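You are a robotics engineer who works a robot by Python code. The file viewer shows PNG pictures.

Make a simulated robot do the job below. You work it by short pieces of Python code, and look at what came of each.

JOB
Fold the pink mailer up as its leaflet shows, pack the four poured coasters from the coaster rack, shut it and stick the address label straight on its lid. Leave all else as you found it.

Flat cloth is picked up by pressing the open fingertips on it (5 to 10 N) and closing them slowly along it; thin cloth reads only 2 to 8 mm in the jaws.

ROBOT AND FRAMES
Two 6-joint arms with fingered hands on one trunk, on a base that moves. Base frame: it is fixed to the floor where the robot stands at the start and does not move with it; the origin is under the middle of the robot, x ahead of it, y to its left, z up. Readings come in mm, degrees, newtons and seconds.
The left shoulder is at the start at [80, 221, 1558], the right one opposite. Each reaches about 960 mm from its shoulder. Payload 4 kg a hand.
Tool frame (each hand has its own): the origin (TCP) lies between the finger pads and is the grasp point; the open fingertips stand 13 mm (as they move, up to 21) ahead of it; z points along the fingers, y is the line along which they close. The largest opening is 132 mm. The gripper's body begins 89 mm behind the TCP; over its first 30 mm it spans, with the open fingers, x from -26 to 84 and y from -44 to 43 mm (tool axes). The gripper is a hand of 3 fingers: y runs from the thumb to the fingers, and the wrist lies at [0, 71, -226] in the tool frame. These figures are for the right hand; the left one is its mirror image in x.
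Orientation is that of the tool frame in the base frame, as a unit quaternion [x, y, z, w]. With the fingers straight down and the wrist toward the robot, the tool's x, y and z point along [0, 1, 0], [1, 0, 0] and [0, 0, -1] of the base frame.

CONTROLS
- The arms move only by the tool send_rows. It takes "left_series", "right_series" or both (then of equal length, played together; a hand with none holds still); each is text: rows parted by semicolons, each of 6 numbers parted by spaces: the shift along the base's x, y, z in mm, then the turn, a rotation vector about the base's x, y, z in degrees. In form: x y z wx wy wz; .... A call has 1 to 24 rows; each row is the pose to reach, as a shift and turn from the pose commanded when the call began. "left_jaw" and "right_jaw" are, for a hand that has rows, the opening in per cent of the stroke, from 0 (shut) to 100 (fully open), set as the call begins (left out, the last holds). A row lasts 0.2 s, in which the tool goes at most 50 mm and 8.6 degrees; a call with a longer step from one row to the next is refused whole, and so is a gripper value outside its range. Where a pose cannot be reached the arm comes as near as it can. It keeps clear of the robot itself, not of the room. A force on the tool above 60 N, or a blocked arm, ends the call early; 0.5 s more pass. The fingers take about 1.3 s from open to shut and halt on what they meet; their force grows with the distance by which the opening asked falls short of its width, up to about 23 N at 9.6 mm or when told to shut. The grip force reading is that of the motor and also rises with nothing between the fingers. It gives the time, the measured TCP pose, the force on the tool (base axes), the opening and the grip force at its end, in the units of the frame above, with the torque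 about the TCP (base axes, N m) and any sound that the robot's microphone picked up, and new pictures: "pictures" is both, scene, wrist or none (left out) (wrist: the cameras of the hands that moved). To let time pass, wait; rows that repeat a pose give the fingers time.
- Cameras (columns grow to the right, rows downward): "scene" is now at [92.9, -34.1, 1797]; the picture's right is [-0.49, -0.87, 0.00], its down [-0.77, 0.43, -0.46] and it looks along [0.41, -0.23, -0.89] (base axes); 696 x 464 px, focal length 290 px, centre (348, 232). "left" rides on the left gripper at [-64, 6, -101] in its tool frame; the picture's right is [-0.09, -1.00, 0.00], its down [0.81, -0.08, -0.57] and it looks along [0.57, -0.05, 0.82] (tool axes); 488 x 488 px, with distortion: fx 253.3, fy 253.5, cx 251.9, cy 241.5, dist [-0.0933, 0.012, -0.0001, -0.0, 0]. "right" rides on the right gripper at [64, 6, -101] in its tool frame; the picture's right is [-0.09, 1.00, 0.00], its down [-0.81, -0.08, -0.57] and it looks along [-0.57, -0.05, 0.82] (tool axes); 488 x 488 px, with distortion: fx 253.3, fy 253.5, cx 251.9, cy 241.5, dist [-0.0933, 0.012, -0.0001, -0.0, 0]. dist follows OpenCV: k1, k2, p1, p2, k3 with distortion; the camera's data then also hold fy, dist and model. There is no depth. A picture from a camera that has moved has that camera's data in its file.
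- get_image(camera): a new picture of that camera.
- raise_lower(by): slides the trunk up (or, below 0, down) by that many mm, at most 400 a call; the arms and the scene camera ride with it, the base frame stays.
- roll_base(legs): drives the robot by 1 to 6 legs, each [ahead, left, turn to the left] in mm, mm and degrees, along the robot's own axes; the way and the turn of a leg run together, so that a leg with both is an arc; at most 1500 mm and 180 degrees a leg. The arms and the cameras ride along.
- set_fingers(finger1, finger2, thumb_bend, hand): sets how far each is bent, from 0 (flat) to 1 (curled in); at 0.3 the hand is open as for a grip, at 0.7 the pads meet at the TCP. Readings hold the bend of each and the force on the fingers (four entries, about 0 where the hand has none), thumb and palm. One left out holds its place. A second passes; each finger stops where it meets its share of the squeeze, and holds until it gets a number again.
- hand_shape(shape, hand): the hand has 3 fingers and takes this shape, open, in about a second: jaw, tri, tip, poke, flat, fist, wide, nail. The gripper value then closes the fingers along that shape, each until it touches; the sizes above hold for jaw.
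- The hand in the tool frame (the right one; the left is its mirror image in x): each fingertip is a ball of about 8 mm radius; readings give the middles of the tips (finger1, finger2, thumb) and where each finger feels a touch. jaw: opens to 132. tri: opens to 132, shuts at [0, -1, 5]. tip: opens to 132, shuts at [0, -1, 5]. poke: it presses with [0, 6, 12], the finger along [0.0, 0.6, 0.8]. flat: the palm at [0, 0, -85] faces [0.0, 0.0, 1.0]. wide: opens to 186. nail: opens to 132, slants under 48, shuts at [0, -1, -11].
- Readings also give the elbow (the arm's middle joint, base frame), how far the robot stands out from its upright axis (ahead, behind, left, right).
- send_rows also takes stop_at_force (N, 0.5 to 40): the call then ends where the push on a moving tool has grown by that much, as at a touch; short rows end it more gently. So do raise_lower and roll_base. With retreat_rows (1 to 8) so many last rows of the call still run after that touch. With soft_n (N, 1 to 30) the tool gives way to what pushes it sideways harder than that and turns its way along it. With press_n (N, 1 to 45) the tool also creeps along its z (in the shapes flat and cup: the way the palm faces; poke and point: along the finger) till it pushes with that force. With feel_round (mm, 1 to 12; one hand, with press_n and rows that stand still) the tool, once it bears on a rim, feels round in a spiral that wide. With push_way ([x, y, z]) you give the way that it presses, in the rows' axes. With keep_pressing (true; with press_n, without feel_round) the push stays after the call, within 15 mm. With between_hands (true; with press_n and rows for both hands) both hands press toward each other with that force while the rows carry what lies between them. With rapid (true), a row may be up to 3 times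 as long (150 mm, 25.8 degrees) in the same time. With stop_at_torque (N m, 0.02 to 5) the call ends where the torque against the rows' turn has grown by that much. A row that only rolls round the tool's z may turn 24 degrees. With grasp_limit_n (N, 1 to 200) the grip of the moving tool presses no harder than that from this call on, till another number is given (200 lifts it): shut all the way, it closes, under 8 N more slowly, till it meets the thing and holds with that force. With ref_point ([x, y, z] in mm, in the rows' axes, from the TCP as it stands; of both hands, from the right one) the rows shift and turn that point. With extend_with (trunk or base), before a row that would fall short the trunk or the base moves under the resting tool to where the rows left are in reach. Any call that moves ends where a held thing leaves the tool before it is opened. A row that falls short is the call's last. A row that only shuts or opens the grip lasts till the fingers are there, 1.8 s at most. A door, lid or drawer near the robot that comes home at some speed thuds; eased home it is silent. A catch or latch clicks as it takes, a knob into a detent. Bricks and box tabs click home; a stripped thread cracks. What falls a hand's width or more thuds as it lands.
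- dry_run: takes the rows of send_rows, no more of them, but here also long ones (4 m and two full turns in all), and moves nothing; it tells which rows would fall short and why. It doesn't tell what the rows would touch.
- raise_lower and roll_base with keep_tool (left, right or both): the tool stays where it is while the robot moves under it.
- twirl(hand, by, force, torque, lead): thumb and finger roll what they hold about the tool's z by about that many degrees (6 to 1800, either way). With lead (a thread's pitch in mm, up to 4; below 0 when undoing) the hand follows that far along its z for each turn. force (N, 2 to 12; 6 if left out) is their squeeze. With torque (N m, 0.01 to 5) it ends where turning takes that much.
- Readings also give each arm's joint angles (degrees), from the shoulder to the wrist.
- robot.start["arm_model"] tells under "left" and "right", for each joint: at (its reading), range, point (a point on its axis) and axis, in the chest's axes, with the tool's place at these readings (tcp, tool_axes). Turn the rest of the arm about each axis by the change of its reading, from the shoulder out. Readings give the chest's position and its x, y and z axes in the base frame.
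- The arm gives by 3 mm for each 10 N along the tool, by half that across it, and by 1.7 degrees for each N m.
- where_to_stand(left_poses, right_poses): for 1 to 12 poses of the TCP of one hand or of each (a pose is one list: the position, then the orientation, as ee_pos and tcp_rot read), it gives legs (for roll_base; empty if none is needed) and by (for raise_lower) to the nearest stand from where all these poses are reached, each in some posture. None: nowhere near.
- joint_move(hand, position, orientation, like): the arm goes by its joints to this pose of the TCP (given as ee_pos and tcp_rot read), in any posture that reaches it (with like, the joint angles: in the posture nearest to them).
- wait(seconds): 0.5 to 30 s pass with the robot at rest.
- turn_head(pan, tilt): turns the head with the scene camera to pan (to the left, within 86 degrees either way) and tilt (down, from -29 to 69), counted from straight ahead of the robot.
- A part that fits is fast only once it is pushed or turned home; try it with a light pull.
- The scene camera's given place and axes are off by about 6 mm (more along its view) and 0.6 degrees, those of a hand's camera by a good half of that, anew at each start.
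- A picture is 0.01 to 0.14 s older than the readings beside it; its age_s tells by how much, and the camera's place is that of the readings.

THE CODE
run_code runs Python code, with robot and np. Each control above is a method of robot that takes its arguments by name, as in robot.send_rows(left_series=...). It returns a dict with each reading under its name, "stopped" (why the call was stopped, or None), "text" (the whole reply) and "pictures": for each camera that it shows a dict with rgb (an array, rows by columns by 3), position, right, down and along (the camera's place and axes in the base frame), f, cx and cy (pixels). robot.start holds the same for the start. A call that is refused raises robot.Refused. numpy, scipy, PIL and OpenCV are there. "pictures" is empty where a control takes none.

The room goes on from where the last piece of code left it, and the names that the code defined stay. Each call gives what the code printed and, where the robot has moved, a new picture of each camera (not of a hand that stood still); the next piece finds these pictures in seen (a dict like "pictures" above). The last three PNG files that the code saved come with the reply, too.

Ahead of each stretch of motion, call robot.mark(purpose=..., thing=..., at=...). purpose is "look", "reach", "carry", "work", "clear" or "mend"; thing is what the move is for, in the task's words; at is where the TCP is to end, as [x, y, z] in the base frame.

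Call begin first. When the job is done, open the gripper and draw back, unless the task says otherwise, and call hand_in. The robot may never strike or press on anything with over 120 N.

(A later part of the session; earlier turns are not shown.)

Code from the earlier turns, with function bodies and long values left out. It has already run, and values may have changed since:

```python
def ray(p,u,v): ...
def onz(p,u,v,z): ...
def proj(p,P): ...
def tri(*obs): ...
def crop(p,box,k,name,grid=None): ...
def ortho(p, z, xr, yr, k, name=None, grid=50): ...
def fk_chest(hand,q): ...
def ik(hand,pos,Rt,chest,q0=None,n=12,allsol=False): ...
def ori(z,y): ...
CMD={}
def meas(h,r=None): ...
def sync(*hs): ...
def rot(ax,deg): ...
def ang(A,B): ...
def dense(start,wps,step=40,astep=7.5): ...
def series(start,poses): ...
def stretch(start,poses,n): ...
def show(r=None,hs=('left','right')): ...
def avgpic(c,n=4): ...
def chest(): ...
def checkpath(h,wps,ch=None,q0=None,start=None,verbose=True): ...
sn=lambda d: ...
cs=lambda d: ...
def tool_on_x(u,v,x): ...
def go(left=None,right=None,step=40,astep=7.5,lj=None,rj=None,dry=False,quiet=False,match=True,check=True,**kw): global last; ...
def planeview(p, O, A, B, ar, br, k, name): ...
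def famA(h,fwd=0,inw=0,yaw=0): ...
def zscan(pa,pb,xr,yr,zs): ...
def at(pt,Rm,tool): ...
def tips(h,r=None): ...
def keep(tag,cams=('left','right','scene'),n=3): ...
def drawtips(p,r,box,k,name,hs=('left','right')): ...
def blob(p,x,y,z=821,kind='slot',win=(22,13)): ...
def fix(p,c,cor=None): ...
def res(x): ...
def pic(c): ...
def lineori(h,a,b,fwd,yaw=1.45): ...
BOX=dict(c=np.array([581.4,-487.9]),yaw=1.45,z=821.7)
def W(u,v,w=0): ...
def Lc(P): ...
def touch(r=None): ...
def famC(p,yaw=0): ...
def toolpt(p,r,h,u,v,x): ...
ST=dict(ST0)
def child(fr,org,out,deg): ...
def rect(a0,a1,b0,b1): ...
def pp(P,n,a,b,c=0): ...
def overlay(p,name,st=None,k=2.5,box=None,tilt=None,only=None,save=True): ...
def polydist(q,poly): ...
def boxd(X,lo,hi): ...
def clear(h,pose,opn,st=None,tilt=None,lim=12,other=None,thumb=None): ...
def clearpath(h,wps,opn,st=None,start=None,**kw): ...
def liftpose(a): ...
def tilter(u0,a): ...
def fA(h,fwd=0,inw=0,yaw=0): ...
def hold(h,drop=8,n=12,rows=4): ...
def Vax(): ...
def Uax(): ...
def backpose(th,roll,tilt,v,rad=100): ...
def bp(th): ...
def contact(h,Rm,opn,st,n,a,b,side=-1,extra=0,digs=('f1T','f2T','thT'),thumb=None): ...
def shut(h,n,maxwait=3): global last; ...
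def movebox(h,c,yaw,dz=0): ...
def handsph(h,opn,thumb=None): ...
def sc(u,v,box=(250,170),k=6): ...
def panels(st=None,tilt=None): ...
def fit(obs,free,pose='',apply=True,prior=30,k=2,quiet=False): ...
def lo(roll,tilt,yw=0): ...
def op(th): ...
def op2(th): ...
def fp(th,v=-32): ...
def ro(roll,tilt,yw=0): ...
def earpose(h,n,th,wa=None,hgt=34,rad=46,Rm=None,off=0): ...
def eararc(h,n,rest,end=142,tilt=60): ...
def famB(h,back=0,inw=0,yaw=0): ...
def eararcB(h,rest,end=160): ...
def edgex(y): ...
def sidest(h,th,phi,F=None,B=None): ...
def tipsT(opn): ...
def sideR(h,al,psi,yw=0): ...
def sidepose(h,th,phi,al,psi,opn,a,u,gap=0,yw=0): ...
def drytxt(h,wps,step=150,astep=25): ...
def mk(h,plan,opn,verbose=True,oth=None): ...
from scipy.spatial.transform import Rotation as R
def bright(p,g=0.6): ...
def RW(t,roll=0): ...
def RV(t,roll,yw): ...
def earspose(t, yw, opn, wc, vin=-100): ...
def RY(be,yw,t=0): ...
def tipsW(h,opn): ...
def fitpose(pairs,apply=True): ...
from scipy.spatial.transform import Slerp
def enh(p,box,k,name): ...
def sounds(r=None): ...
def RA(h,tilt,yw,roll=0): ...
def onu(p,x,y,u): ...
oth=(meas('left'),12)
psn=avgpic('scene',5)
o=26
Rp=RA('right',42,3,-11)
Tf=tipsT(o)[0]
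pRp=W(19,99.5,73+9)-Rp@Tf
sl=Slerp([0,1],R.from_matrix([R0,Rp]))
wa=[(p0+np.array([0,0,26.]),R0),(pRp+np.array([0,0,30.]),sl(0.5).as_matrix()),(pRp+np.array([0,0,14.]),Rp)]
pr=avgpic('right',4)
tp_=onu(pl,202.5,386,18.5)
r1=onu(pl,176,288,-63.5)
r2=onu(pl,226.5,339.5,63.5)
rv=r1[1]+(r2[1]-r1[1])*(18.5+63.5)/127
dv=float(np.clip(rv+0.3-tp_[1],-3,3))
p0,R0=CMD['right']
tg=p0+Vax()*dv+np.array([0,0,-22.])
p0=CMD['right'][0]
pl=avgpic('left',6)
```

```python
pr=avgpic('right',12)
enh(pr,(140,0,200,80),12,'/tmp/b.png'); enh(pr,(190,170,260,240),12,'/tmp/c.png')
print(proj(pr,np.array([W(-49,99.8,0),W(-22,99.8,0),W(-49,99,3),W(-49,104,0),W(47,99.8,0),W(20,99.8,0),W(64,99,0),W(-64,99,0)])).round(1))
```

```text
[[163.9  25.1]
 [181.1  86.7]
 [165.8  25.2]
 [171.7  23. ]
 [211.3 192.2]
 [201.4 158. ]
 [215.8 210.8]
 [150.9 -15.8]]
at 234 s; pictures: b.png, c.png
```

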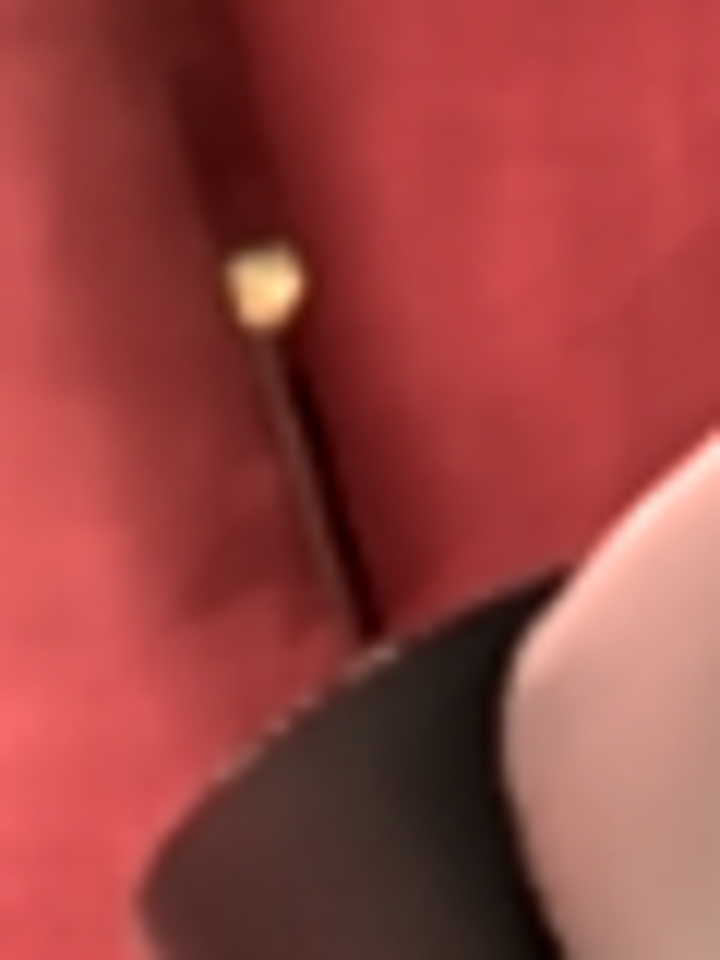

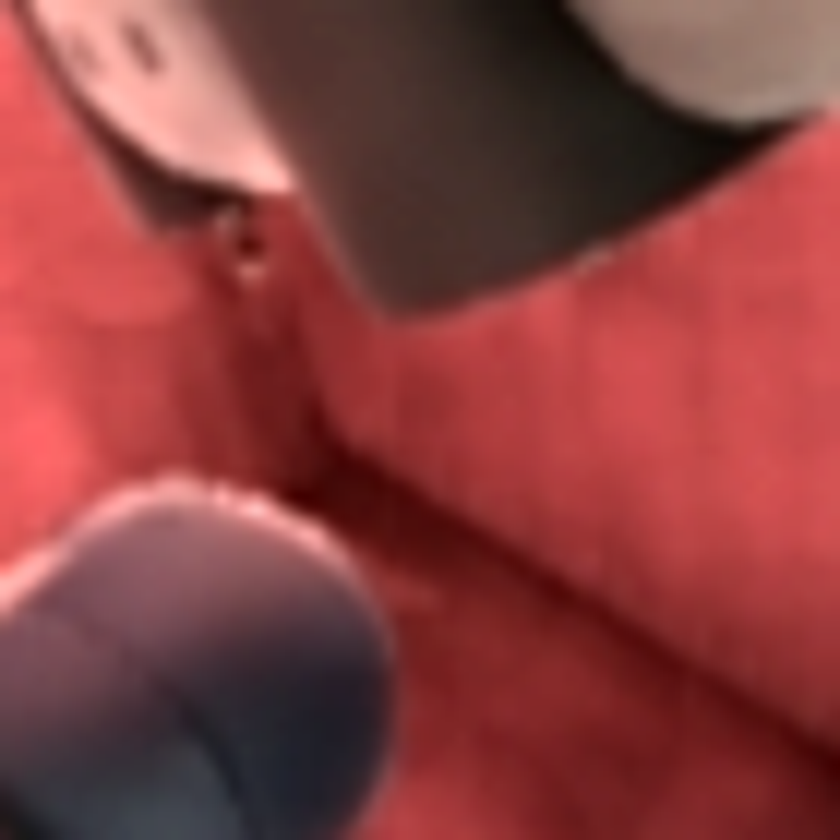

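```python
sync('right'); p0,R0=CMD['right']
Rp=RA('right',40,-3,-12)
pRp=W(20,98.3,78.5)-Rp@tipsT(26)[0]
print([Lc(pRp+Rp@q).round(0).tolist() for q in tipsT(26)],clear('right',(pRp,Rp),26,ST,other=(meas('left'),11),lim=20))
robot.mark(purpose='work',thing='tabs of the left inner wall',at=[float(x) for x in pRp])
go(right=[(p0+np.array([0,0,14.]),R0,7)])
sync('right')
go(right=[(pRp+np.array([0,0,5.]),Rp,5)],astep=4)
print([Lc(q) for q in tips('right')])
e=98.3-Lc(tips('right')[0])[1]
p0=CMD['right'][0]+Vax()*e+np.array([0,0,-4.])
go(right=[(p0,Rp,2)]+[(p0,Rp)]*5,press_n=35,keep_pressing=True,push_way=[float(x) for x in (-0.12*Vax()+np.array([0,0,-1]))])
print(sounds()); print([Lc(q) for q in tips('right')],[Lc(q) for q in tips('left')]); touch(); show()
pl=avgpic('left',6); crop(bright(pl,0.6),(150,235,260,400),6,'/tmp/a.png',grid=10)
pr=avgpic('right',8); enh(pr,(130,0,210,80),10,'/tmp/b.png')
```

```text
[[20.0, 98.0, 78.0], [44.0, 96.0, 82.0], [33.0, 64.0, 53.0]] {'B': (18, 'f2T'), 'eBL': (9, 'f1T'), 'lid': (13, 'f2T'), 'tuck': (16, 'wrist'), 'wL': (13, 'f2T'), 'oL': (4, 'f1T'), 'sL': (-4, 'f1T'), 'iL': (-3, 'f1T'), 'other': (19, 'f1T')}
right pos [ 561.3 -405.4  889.1] z [0.14, 0.68, -0.72] y [-0.06, 0.73, 0.68] F [-2.5, 8.5, 14.1] open 23.5 grip 0.0 ff [11.7, 4.4, 0.0, 0.0, 0.0, 0.1] q [-26.0, 7.0, 0.0, 85.0, -1.0, -83.0, -62.0]
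t 234.9 stopped None ["right joints allow a turn about the tool's z of: [250.0, -80.0]", 'stops so far: 2, the hardest at 67 N']
right pos [ 564.  -413.9  894.6] z [0.08, 0.65, -0.75] y [-0.14, 0.76, 0.64] F [0.3, 3.4, 6.7] open 25.2 grip 0.1 ff [7.1, 0.0, 0.0, 0.0, 0.1, 0.1] q [-25.0, 8.0, 0.0, 85.0, -3.0, -85.0, -68.0]
t 236.1 stopped None ["right joints allow a turn about the tool's z of: [260.0, -90.0]", 'stops so far: 2, the hardest at 67 N']
[array([19.57, 92.94, 77.69]), array([43.29, 92.83, 81.83]), array([32.95, 60.78, 55.  ])]
right pos [ 564.9 -410.   882.5] z [0.08, 0.68, -0.73] y [-0.15, 0.73, 0.67] F [-6.1, 4.6, 35.6] open 30.1 grip 0.1 ff [34.4, 0.0, 0.0, 0.1, 0.0, 0.0] q [-25.0, 9.0, 0.0, 81.0, -1.0, -81.0, -69.0]
t 238.6 stopped None ["right joints allow a turn about the tool's z of: [260.0, -80.0]", 'heard: click, click', 'stops so far: 2, the hardest at 67 N']
['heard: click, click']
[array([ 20.68, 109.13,  74.66]), array([44.11, 96.94, 72.38]), array([34.54, 65.26, 42.3 ])] [array([-12.74,  93.42,  14.8 ]), array([ 7.01, 96.34, 26.68]), array([ -1.3 , 117.4 ,  18.27])]
['left_touch: [[-11.7, 12.0, 4.8], [10.8, 9.2, 4.8], [0.9, 1.2, 1.5]]', 'right_touch: [[15.6, 33.3, 16.9], -, -]']
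left pos [ 524.6 -382.4  844.4] z [0.51, -0.07, -0.86] y [0.09, -0.99, 0.13] F [4.8, 0.9, 0.4] open 10.2 grip 9.9 ff [3.9, 2.3, 0.1, 0.1, 7.8, 0.1] q [-34.0, -6.0, 0.0, 91.0, -42.0, -88.0, -35.0]
right pos [ 564.9 -410.   882.5] z [0.08, 0.68, -0.73] y [-0.15, 0.73, 0.67] F [-6.1, 4.6, 35.6] open 30.1 grip 0.1 ff [34.4, 0.0, 0.0, 0.1, 0.0, 0.0] q [-25.0, 9.0, 0.0, 81.0, -1.0, -81.0, -69.0]
t 238.6 stopped None ["right joints allow a turn about the tool's z of: [260.0, -80.0]", 'heard: click, click', 'stops so far: 2, the hardest at 67 N']
at 239 s; pictures: scene, right, a.png, b.png
```

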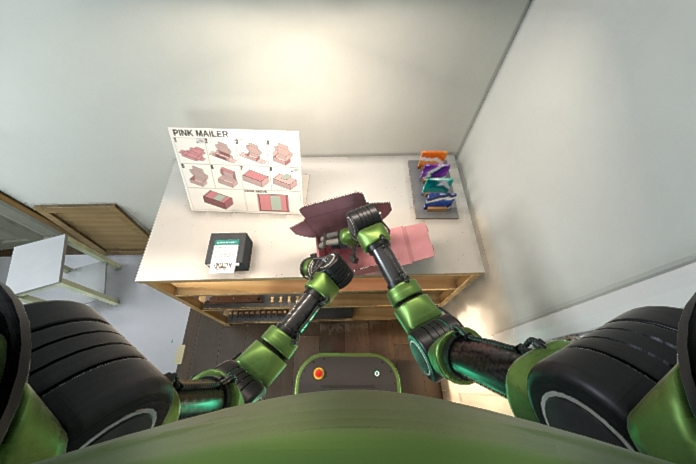

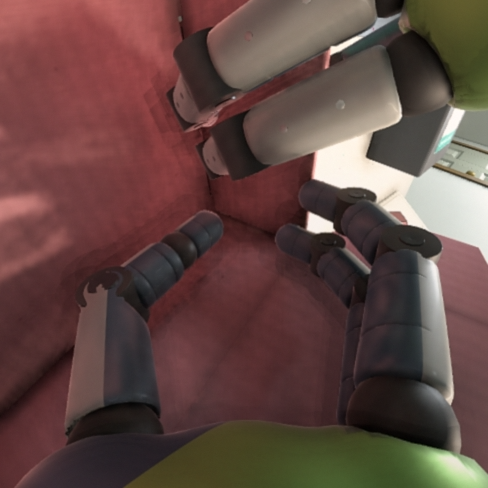

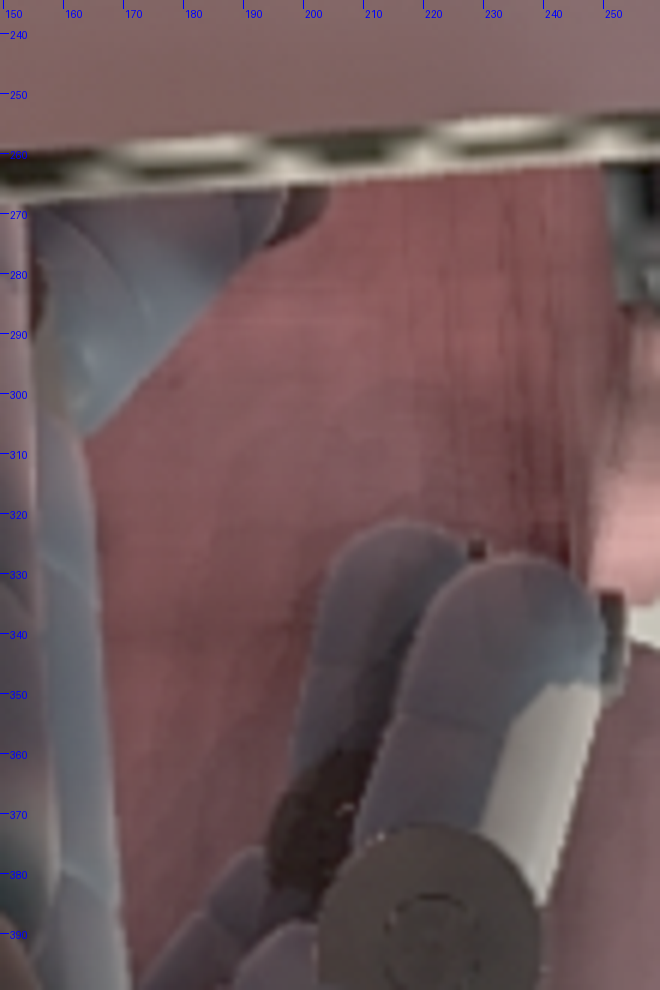

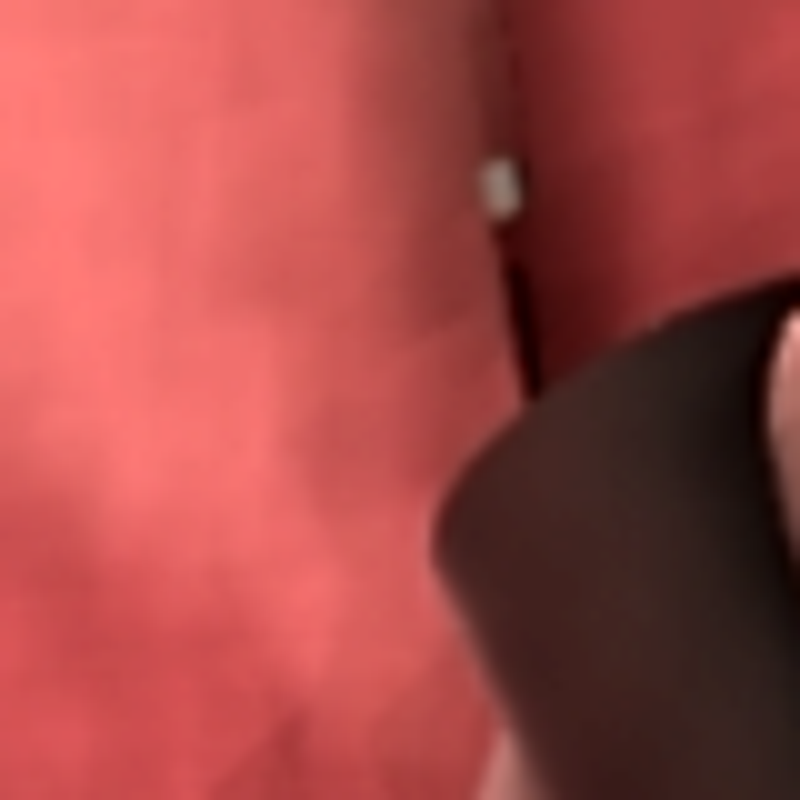

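```python
sync('right'); p0,R0=CMD['right']
tg=p0+np.array([0,0,42.])-Vax()*12
robot.mark(purpose='clear',thing='left double wall of the mailer',at=[float(x) for x in tg])
go(right=[(p0+np.array([0,0,22.])-Vax()*9,R0,4),(tg,R0,10)],rj=14)
sync('right'); print(sounds()); show(); touch()
psn=avgpic('scene',4); pl=avgpic('left',4); pr=avgpic('right',4)
ST.update(sL=88,iL=92)
overlay(psn,'/tmp/ovs.png',k=6,box=(250,170,450,320)); overlay(bright(pr,0.6),'/tmp/ovr.png',k=2); overlay(bright(pl,0.7),'/tmp/ovl.png',k=2)
```

```text
right pos [ 565.8 -425.1  907.1] z [0.08, 0.65, -0.76] y [-0.15, 0.76, 0.63] F [-0.8, 0.7, 0.3] open 26.0 grip 0.1 ff [0.0, 0.0, 0.0, 0.0, 0.1, 0.0] q [-24.0, 8.0, 0.0, 88.0, -4.0, -87.0, -69.0]
t 240.7 stopped None ["right joints allow a turn about the tool's z of: [260.0, -90.0]", 'stops so far: 2, the hardest at 67 N']
[]
left pos [ 526.8 -383.2  844.7] z [0.51, -0.07, -0.86] y [0.08, -0.99, 0.12] F [-0.5, -0.1, -0.8] open 9.3 grip 9.5 ff [3.3, 4.5, 0.0, 0.0, 7.7, 0.1] q [-34.0, -7.0, 0.0, 91.0, -42.0, -89.0, -35.0]
right pos [ 565.8 -425.1  907.1] z [0.08, 0.65, -0.76] y [-0.15, 0.76, 0.63] F [-0.8, 0.7, 0.3] open 26.0 grip 0.1 ff [0.0, 0.0, 0.0, 0.0, 0.1, 0.0] q [-24.0, 8.0, 0.0, 88.0, -4.0, -87.0, -69.0]
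t 240.7 stopped None ["right joints allow a turn about the tool's z of: [260.0, -90.0]", 'stops so far: 2, the hardest at 67 N']
['left_touch: [[-11.1, 12.5, 4.4], [12.4, 11.9, 4.0], [0.2, 3.6, 3.1]]']
at 241 s; pictures: scene, right, ovs.png, ovr.png, ovl.png
```

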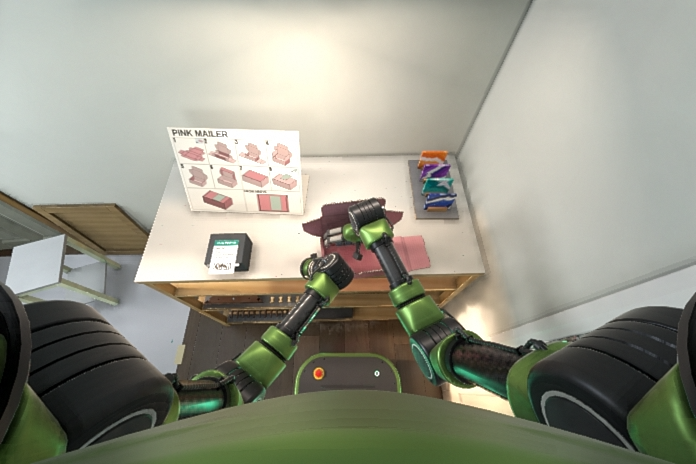

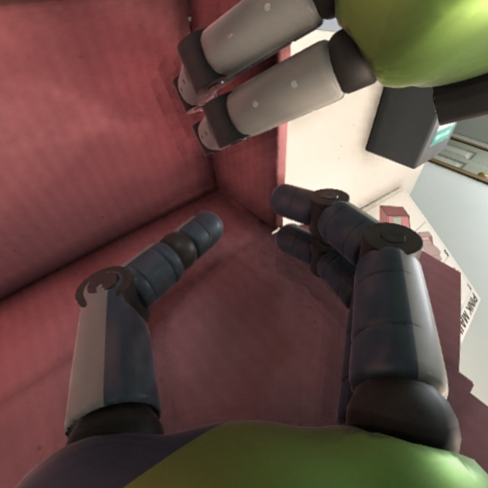

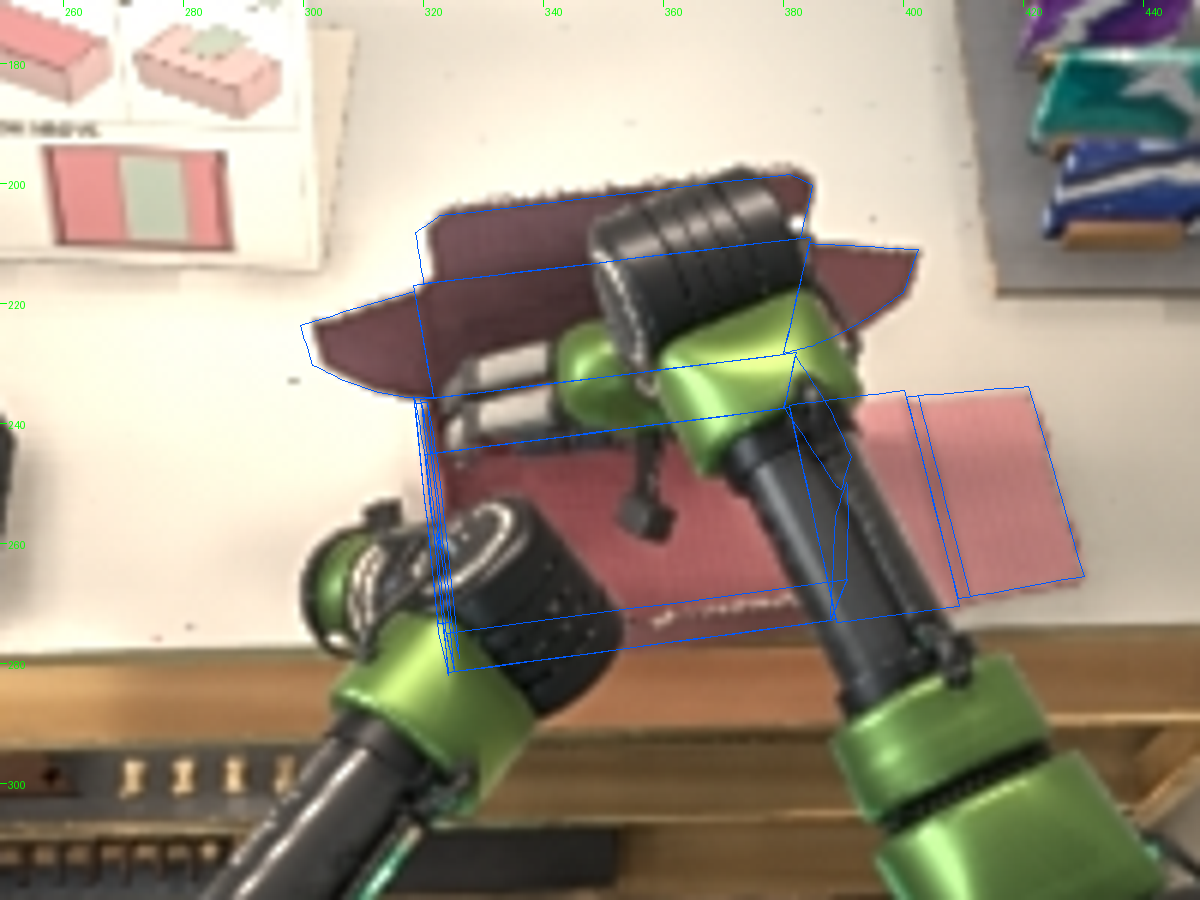

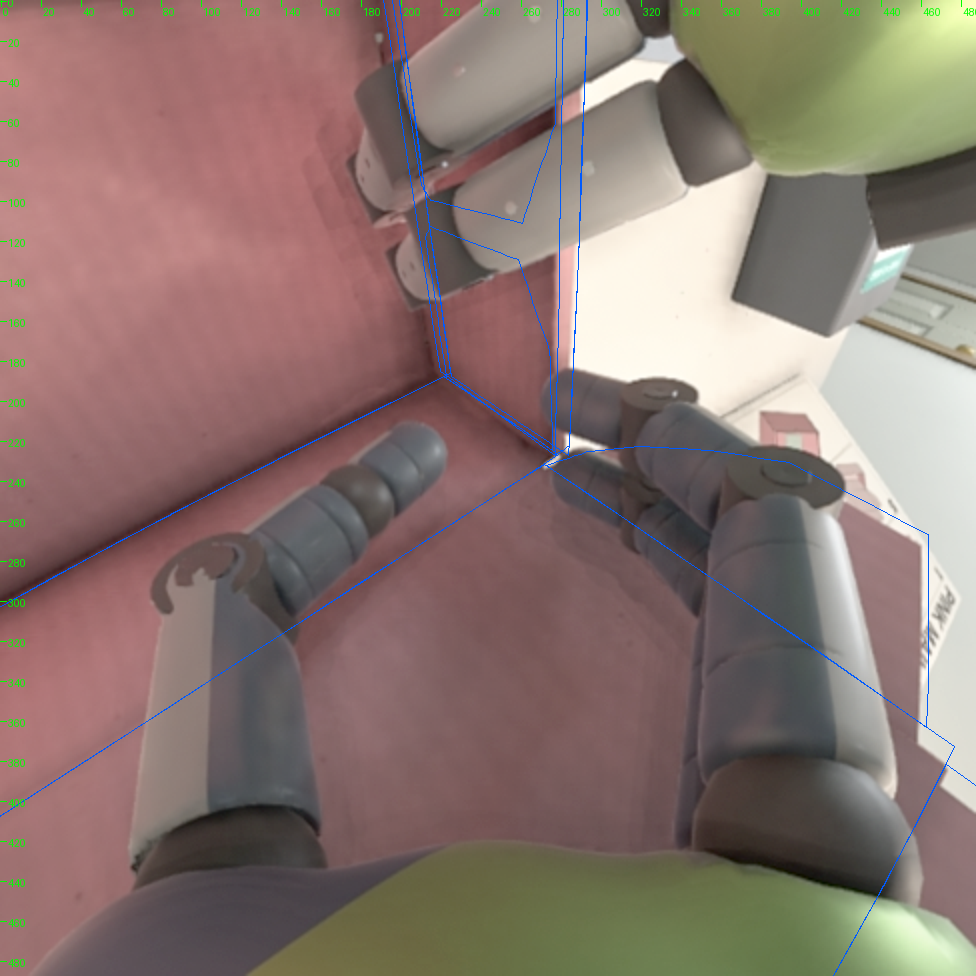

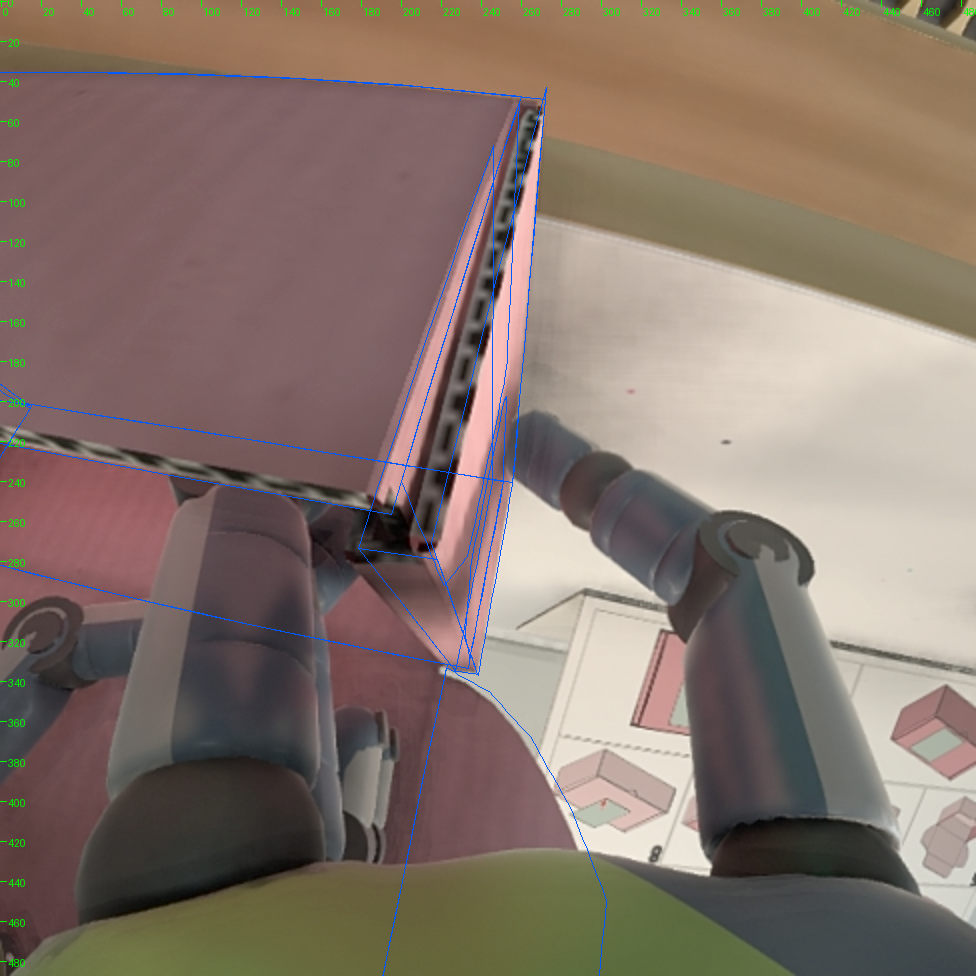

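```python
sync('left','right')
BOX['c']=BOX['c']-Vax()[:2]*1.0
old=dict(BOX); ST.update(sL=78,iL=102,F=85,B=90,lid=0)
newc=np.array([533.,-493.]); newyaw=-1.0
pL,RL=CMD['left']; Lp=Lc(pL); dR=rot([0,0,1],newyaw-BOX['yaw'])
pR,RR=CMD['right']; e1=(pR+np.array([0,0,28.])-Uax()*35-Vax()*55,RA('right',50,10,-8))
BOX.update(c=newc,yaw=newyaw)
tL=(W(*Lp),dR@RL)
opn=45
planR=[(0,0,35,-11,-19,-57,17,28),(0,0,35,-11,-19,-57,0,28),(15,15,35,-9,-17,-57,0,28),(30,30,38,-4,-6,-54,0,28),(38,39,42,1,16,-47,0,27),(47,50,49,9,34,-39,0,24),(60,65,64,26,37,-25,0,16),(75,82,82,44,38,-8,0,8),(86,98,100,60,39,3,0,0)]
wR=mk('right',planR,opn)
exitR=[e1,(np.array([455,-590,950.]),sideR('right',105,55)),(np.array([425,-625,860.]),sideR('right',65,18,20))]
preR=[(np.array([424,-632,785.]),sideR('right',40,-7,27)),(wR[0][0]+np.array([-14,0,0]),wR[0][1])]
print(wR[0][0]); 
clearpath('right',exitR+preR,opn,ST,other=(tL,10),lim=20)
BOX.update(old); clearpath('right',exitR[:2],opn,ST,other=((pL,RL),10),lim=20); BOX.update(c=newc,yaw=newyaw)
print(drytxt('right',exitR+preR+wR)); print(drytxt('left',[tL])); checkpath('right',exitR+preR+wR)
```

```text
0 0 wrist [ 275. -767.  845.] th [ -81. -120.  -72.] gap 62.0 [ -58. -158.  -28.] [ -56. -172.  -47.] {'oR': (7, 'f12'), 'sR': (9, 'f12'), 'table': (6, 'f2T')}
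0 0 wrist [ 275. -767.  862.] th [ -81. -120.  -55.] gap 45.0 [ -58. -158.  -10.] [ -56. -172.  -30.] {'oR': (-8, 'f12'), 'sR': (-2, 'f12'), 'iR': (3, 'f12'), 'table': (6, 'f2T')}
15 15 wrist [ 276. -777.  870.] th [ -81. -126.  -41.] gap 33.8 [ -59. -164.    4.] [ -55. -177.  -15.] {'oR': (-4, 'f12'), 'sR': (-2, 'f12'), 'iR': (-1, 'f12'), 'table': (6, 'f2T')}
30 30 wrist [ 281. -796.  876.] th [ -77. -137.  -22.] gap 23.1 [ -57. -173.   26.] [ -51. -187.    7.] {'oR': (0, 'f1T'), 'sR': (0, 'f1T'), 'iR': (0, 'f12'), 'table': (6, 'f2T')}
38 39 wrist [ 290. -817.  887.] th [ -68. -153.   -1.] gap 18.5 [ -51. -187.   49.] [ -43. -201.   31.] {'sR': (9, 'f1T'), 'iR': (0, 'f1T')}
47 50 wrist [ 302. -828.  898.] th [ -56. -161.   22.] gap 13.5 [ -44. -190.   76.] [ -34. -205.   61.] {'iR': (0, 'f1T')}
60 65 wrist [ 333. -830.  906.] th [ -33. -153.   36.] gap 10.9 [ -33. -171.   96.] [ -17. -187.   87.] {'iR': (0, 'f1T')}
75 82 wrist [ 378. -826.  949.] th [  -9. -142.   48.] gap 10.0 [ -17. -143.  110.] [   1. -157.  108.] {'oR': (10, 'thT'), 'iR': (0, 'f1T')}
86 98 wrist [ 415. -804. 1014.] th [   3. -134.   57.] gap 12.0 [  -7. -117.  116.] [  13. -129.  118.] {'eFR': (10, 'thT'), 'eBR': (2, 'thT'), 'iR': (0, 'f1T')}
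[ 457.59 -636.21  768.5 ]
right clear {'lid': (12, 'body', 0), 'tuck': (11, 'body', 0), 'other': (18, 'f1T', 0), 'F': (2, 'thT', 24), 'eFR': (4, 'thT', 24), 'oR': (12, 'f2T', 37), 'sR': (17, 'f12', 43), 'iR': (19, 'f12', 43)} of 44
right clear {'lid': (18, 'f2T', 0), 'other': (20, 'f1T', 1), 'F': (11, 'th2', 15)} of 22
right hand would fall short: row 3, 4, 5, 6, 7, 8, 9, 10, 11, 12, 13, 14, 15, 16, 17 (row 3: the arm would meet the robot's body; short by 7.0 mm and 2.0 degrees; another posture of the arm reaches th
every row is in reach
right worst 0.0 end q [ 22. -10.   0.  89.  43. -72. -95.] min [ -20.  -28.    0.   56.    0.  -90. -100.] max [ 40.   4.   0. 111.  71. -67. -61.]
at 241 s; pictures: scene
```

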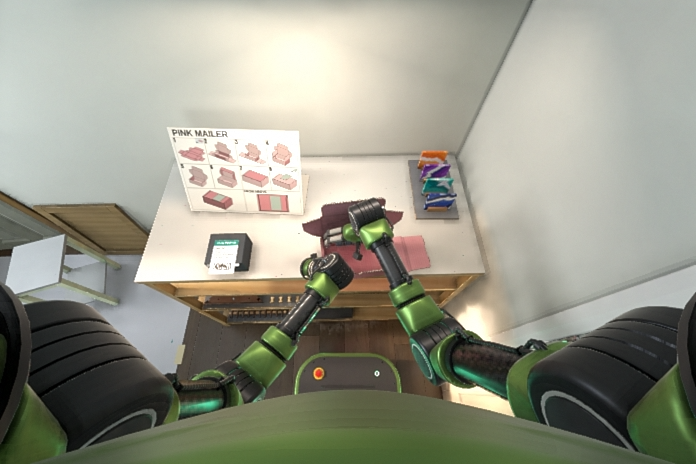

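```python
planR=[(0,0,35,-13,-19,-56,17,33),(0,0,35,-13,-19,-56,0,33),(15,15,35,-11,-17,-56,0,33),(30,30,38,-5,-6,-53,0,34),(38,39,42,0,16,-46,0,32),(47,50,49,9,34,-38,0,28),(60,65,64,26,37,-25,0,18),(75,82,82,44,38,-8,0,9),(86,98,100,60,39,3,0,0)]
wR=mk('right',planR,opn,False)
exitR=[e1,(np.array([500,-590,955.]),sideR('right',115,72)),(np.array([440,-655,910.]),sideR('right',92,48,6)),(np.array([422,-655,840.]),sideR('right',58,10,24))]
preR=[(np.array([424,-645,782.]),sideR('right',40,-8,32)),(wR[0][0]+np.array([-14,0,0]),wR[0][1])]
clearpath('right',exitR+preR,opn,ST,other=(tL,10),lim=22)
print(drytxt('right',exitR+preR+wR)); checkpath('right',exitR+preR+wR)
print([(q[0]+q[1]@np.array([0,71,-226])).round(0).tolist() for q in exitR+preR+wR])
print(clear('right',wR[0],opn,ST))
```

```text
right clear {'lid': (12, 'body', 0), 'tuck': (11, 'body', 0), 'other': (18, 'f1T', 0), 'eFR': (16, 'thT', 22), 'oR': (12, 'f2T', 40), 'sR': (15, 'f12', 46), 'iR': (16, 'f2T', 40), 'table': (19, 'f2T', 46)} of 47
every row is in reach
right worst 0.0 end q [ 22. -10.   0.  89.  43. -72. -95.] min [ -20.  -21.    0.   57.    0.  -90. -107.] max [ 48.   4.   0. 108.  66. -71. -60.]
[[503.0, -609.0, 1133.0], [427.0, -754.0, 1110.0], [304.0, -833.0, 987.0], [245.0, -807.0, 879.0], [250.0, -790.0, 852.0], [271.0, -779.0, 851.0], [285.0, -779.0, 851.0], [285.0, -779.0, 868.0], [286.0, -789.0, 876.0], [295.0, -813.0, 879.0], [302.0, -830.0, 890.0], [313.0, -841.0, 898.0], [338.0, -836.0, 906.0], [381.0, -828.0, 949.0], [415.0, -804.0, 1014.0]]
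{'oR': (6, 'f11'), 'sR': (7, 'f12'), 'iR': (9, 'f11'), 'table': (5, 'f2T')}
at 241 s; pictures: scene
```

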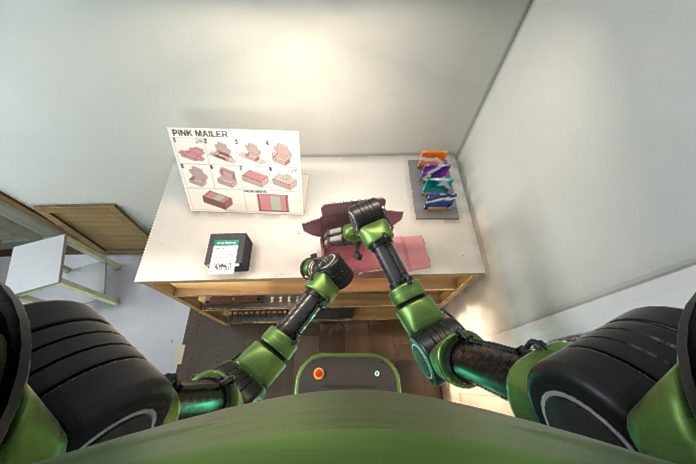

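```python
robot.mark(purpose='carry',thing='pink mailer (turn it square)',at=[float(x) for x in tL[0]])
go(left=[tL],right=exitR[:3],rj=24,step=32)
print(sounds()); show(); touch()
psn=avgpic('scene',4); pl=avgpic('left',4); pr=avgpic('right',4)
overlay(psn,'/tmp/ovs.png',k=6,box=(250,170,450,320)); overlay(bright(pr,0.8),'/tmp/ovr.png',k=2); overlay(bright(pl,0.7),'/tmp/ovl.png',k=2)
```

```text
left pos [ 533.1 -379.6  845.1] z [0.5, -0.14, -0.86] y [-0.07, -0.99, 0.13] F [-0.4, -0.1, -0.3] open 9.2 grip 9.8 ff [4.3, 4.0, 0.1, 0.0, 8.3, 0.0] q [-31.0, -8.0, 0.0, 93.0, -43.0, -81.0, -44.0]
right pos [ 440.7 -653.7  911.4] z [0.6, 0.8, -0.03] y [-0.0, 0.03, 1.0] F [0.2, -0.6, 0.6] open 44.8 grip 0.1 ff [0.0, 0.0, 0.1, 0.1, 0.1, 0.1] q [40.0, -21.0, 0.0, 93.0, 50.0, -80.0, -107.0]
t 243.4 stopped None ["left joints allow a turn about the tool's z of: [100.0, -240.0]", "right joints allow a turn about the tool's z of: [60.0, -10.0]", 'stops so far: 2, the hardest at 67 N']
[]
left pos [ 533.1 -379.6  845.1] z [0.5, -0.14, -0.86] y [-0.07, -0.99, 0.13] F [-0.4, -0.1, -0.3] open 9.2 grip 9.8 ff [4.3, 4.0, 0.1, 0.0, 8.3, 0.0] q [-31.0, -8.0, 0.0, 93.0, -43.0, -81.0, -44.0]
right pos [ 440.7 -653.7  911.4] z [0.6, 0.8, -0.03] y [-0.0, 0.03, 1.0] F [0.2, -0.6, 0.6] open 44.8 grip 0.1 ff [0.0, 0.0, 0.1, 0.1, 0.1, 0.1] q [40.0, -21.0, 0.0, 93.0, 50.0, -80.0, -107.0]
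t 243.4 stopped None ["left joints allow a turn about the tool's z of: [100.0, -240.0]", "right joints allow a turn about the tool's z of: [60.0, -10.0]", 'stops so far: 2, the hardest at 67 N']
['left_touch: [[-12.3, 12.5, 4.0], [10.8, 11.4, 4.2], [-0.4, 2.2, 4.5]]']
at 243 s; pictures: scene, right, left, ovs.png, ovr.png, ovl.png
```

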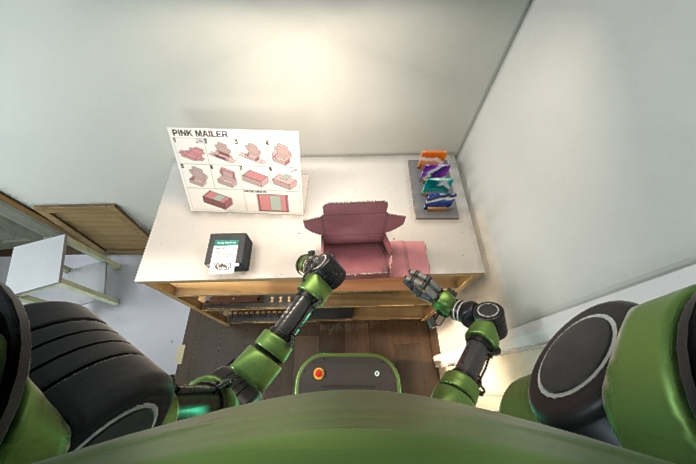

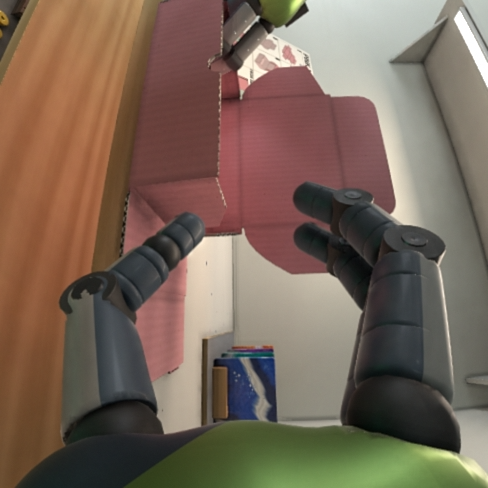

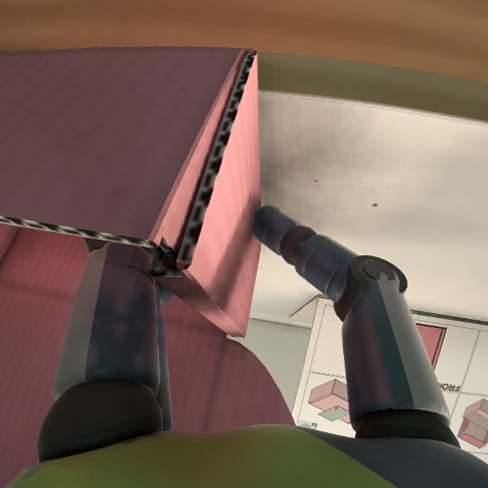

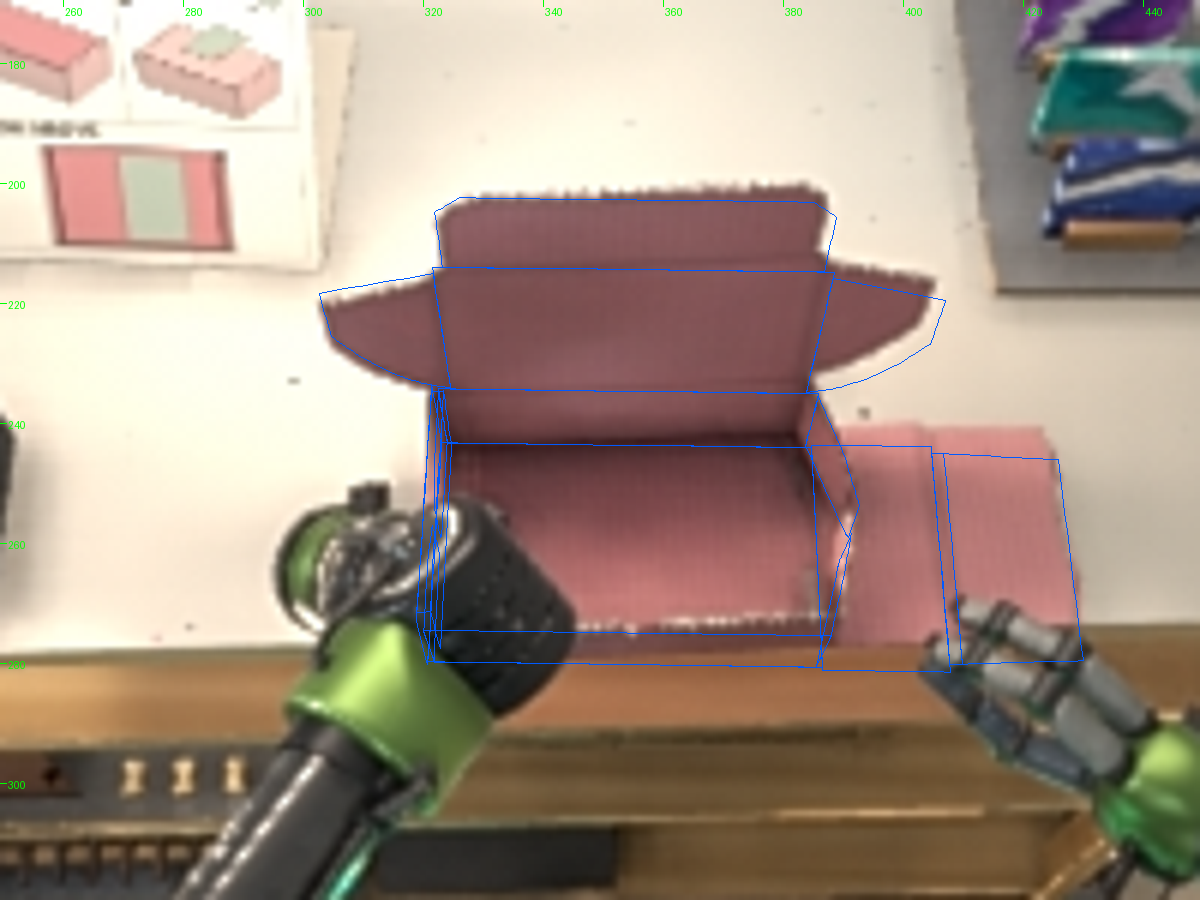

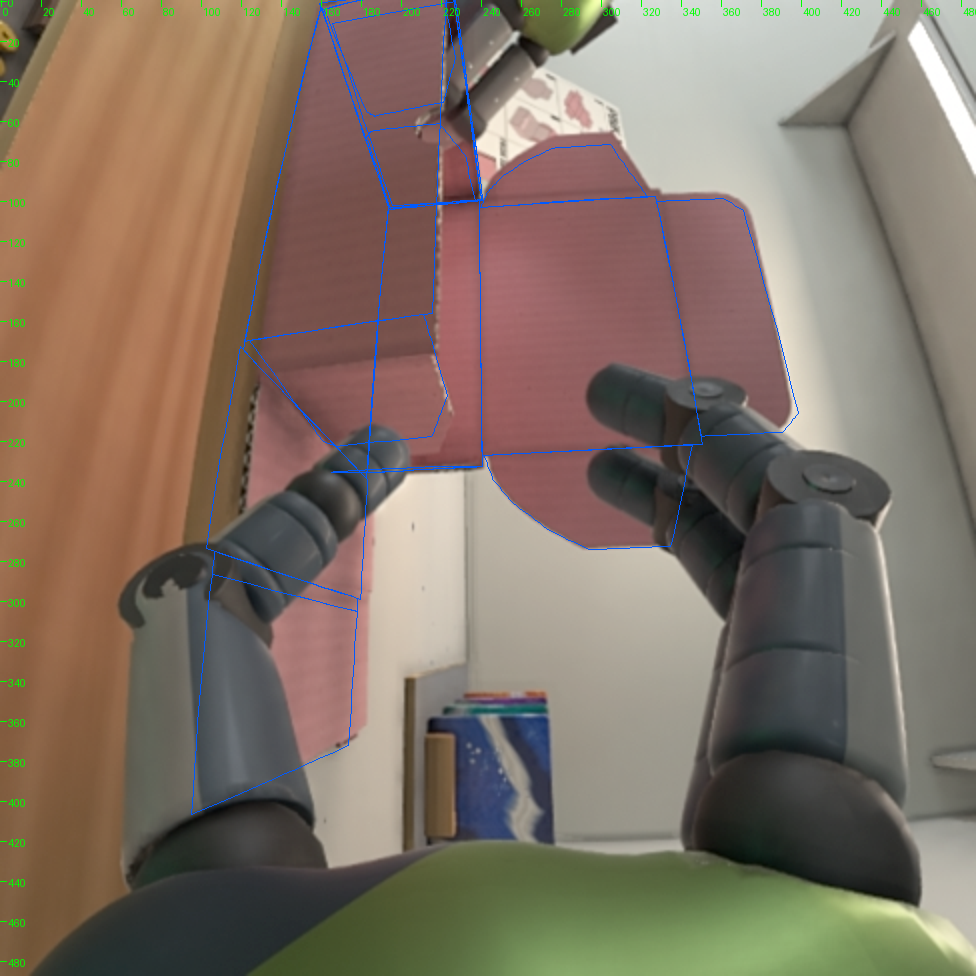

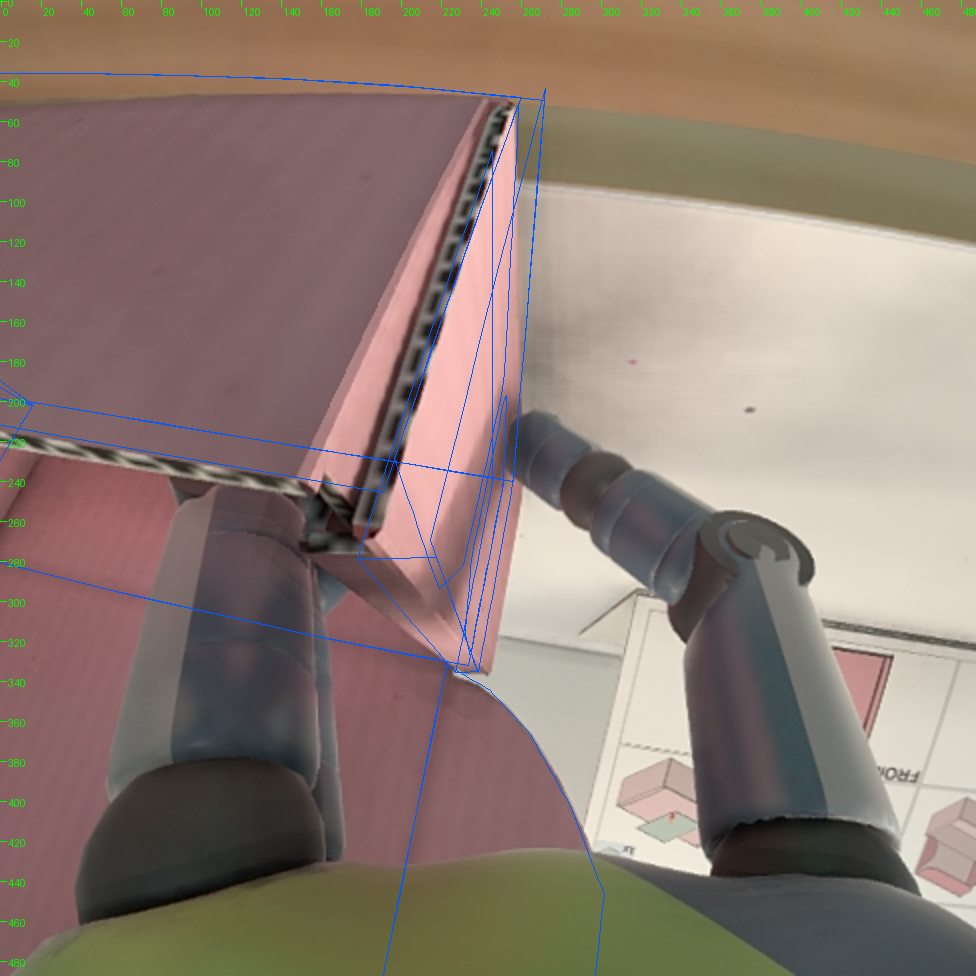

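```python
coasterpic1=pr
pL,RL=CMD['left']; c0=tips('left')[2]; dR=rot([0,0,1],-3.3)
tL=(c0+dR@(pL-c0),dR@RL)
robot.mark(purpose='carry',thing='pink mailer (turn it square)',at=[float(x) for x in tL[0]])
go(left=[tL],astep=1.7)
robot.mark(purpose='clear',thing='left double wall of the mailer',at=[float(x) for x in tL[0]+np.array([0,0,10])])
t2=(tL[0]-Vax()*7+np.array([0,0,8.]),rot([0,0,1],3.3)@tL[1])
go(left=[t2,t2],lj=24,grasp_limit_n=200)
print(sounds()); show(); touch()
psn=avgpic('scene',4); pl=avgpic('left',4); pr=avgpic('right',4)
overlay(psn,'/tmp/ovs.png',k=6,box=(250,170,450,320)); overlay(bright(pr,0.8),'/tmp/ovr.png',k=2); overlay(bright(pl,0.7),'/tmp/ovl.png',k=2)
```

```text
left pos [ 532.8 -381.8  845.1] z [0.49, -0.17, -0.86] y [-0.12, -0.98, 0.12] F [-0.2, 0.2, 0.3] open 9.5 grip 9.6 ff [4.5, 3.7, 0.0, 0.0, 8.4, 0.0] q [-31.0, -9.0, 0.0, 93.0, -43.0, -78.0, -47.0]
t 244.2 stopped None ["left joints allow a turn about the tool's z of: [90.0, -250.0]", 'stops so far: 2, the hardest at 67 N']
left pos [ 531.7 -388.5  852.4] z [0.49, -0.15, -0.86] y [-0.08, -0.99, 0.12] F [-0.1, -1.0, -0.7] open 30.8 grip 0.1 ff [0.0, 0.0, 0.0, 0.1, 0.0, 0.1] q [-32.0, -8.0, 0.0, 94.0, -43.0, -82.0, -44.0]
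t 245.1 stopped None ["left joints allow a turn about the tool's z of: [100.0, -240.0]", 'stops so far: 2, the hardest at 67 N']
[]
left pos [ 531.7 -388.5  852.4] z [0.49, -0.15, -0.86] y [-0.08, -0.99, 0.12] F [-0.1, -1.0, -0.7] open 30.8 grip 0.1 ff [0.0, 0.0, 0.0, 0.1, 0.0, 0.1] q [-32.0, -8.0, 0.0, 94.0, -43.0, -82.0, -44.0]
right pos [ 440.4 -654.7  911. ] z [0.6, 0.8, -0.03] y [0.0, 0.03, 1.0] F [-0.2, 0.1, 0.1] open 44.8 grip 0.1 ff [0.0, 0.0, 0.1, 0.1, 0.1, 0.0] q [40.0, -21.0, 0.0, 92.0, 49.0, -80.0, -107.0]
t 245.1 stopped None ["left joints allow a turn about the tool's z of: [100.0, -240.0]", 'stops so far: 2, the hardest at 67 N']
[]
at 245 s; pictures: scene, left, ovs.png, ovr.png, ovl.png
```

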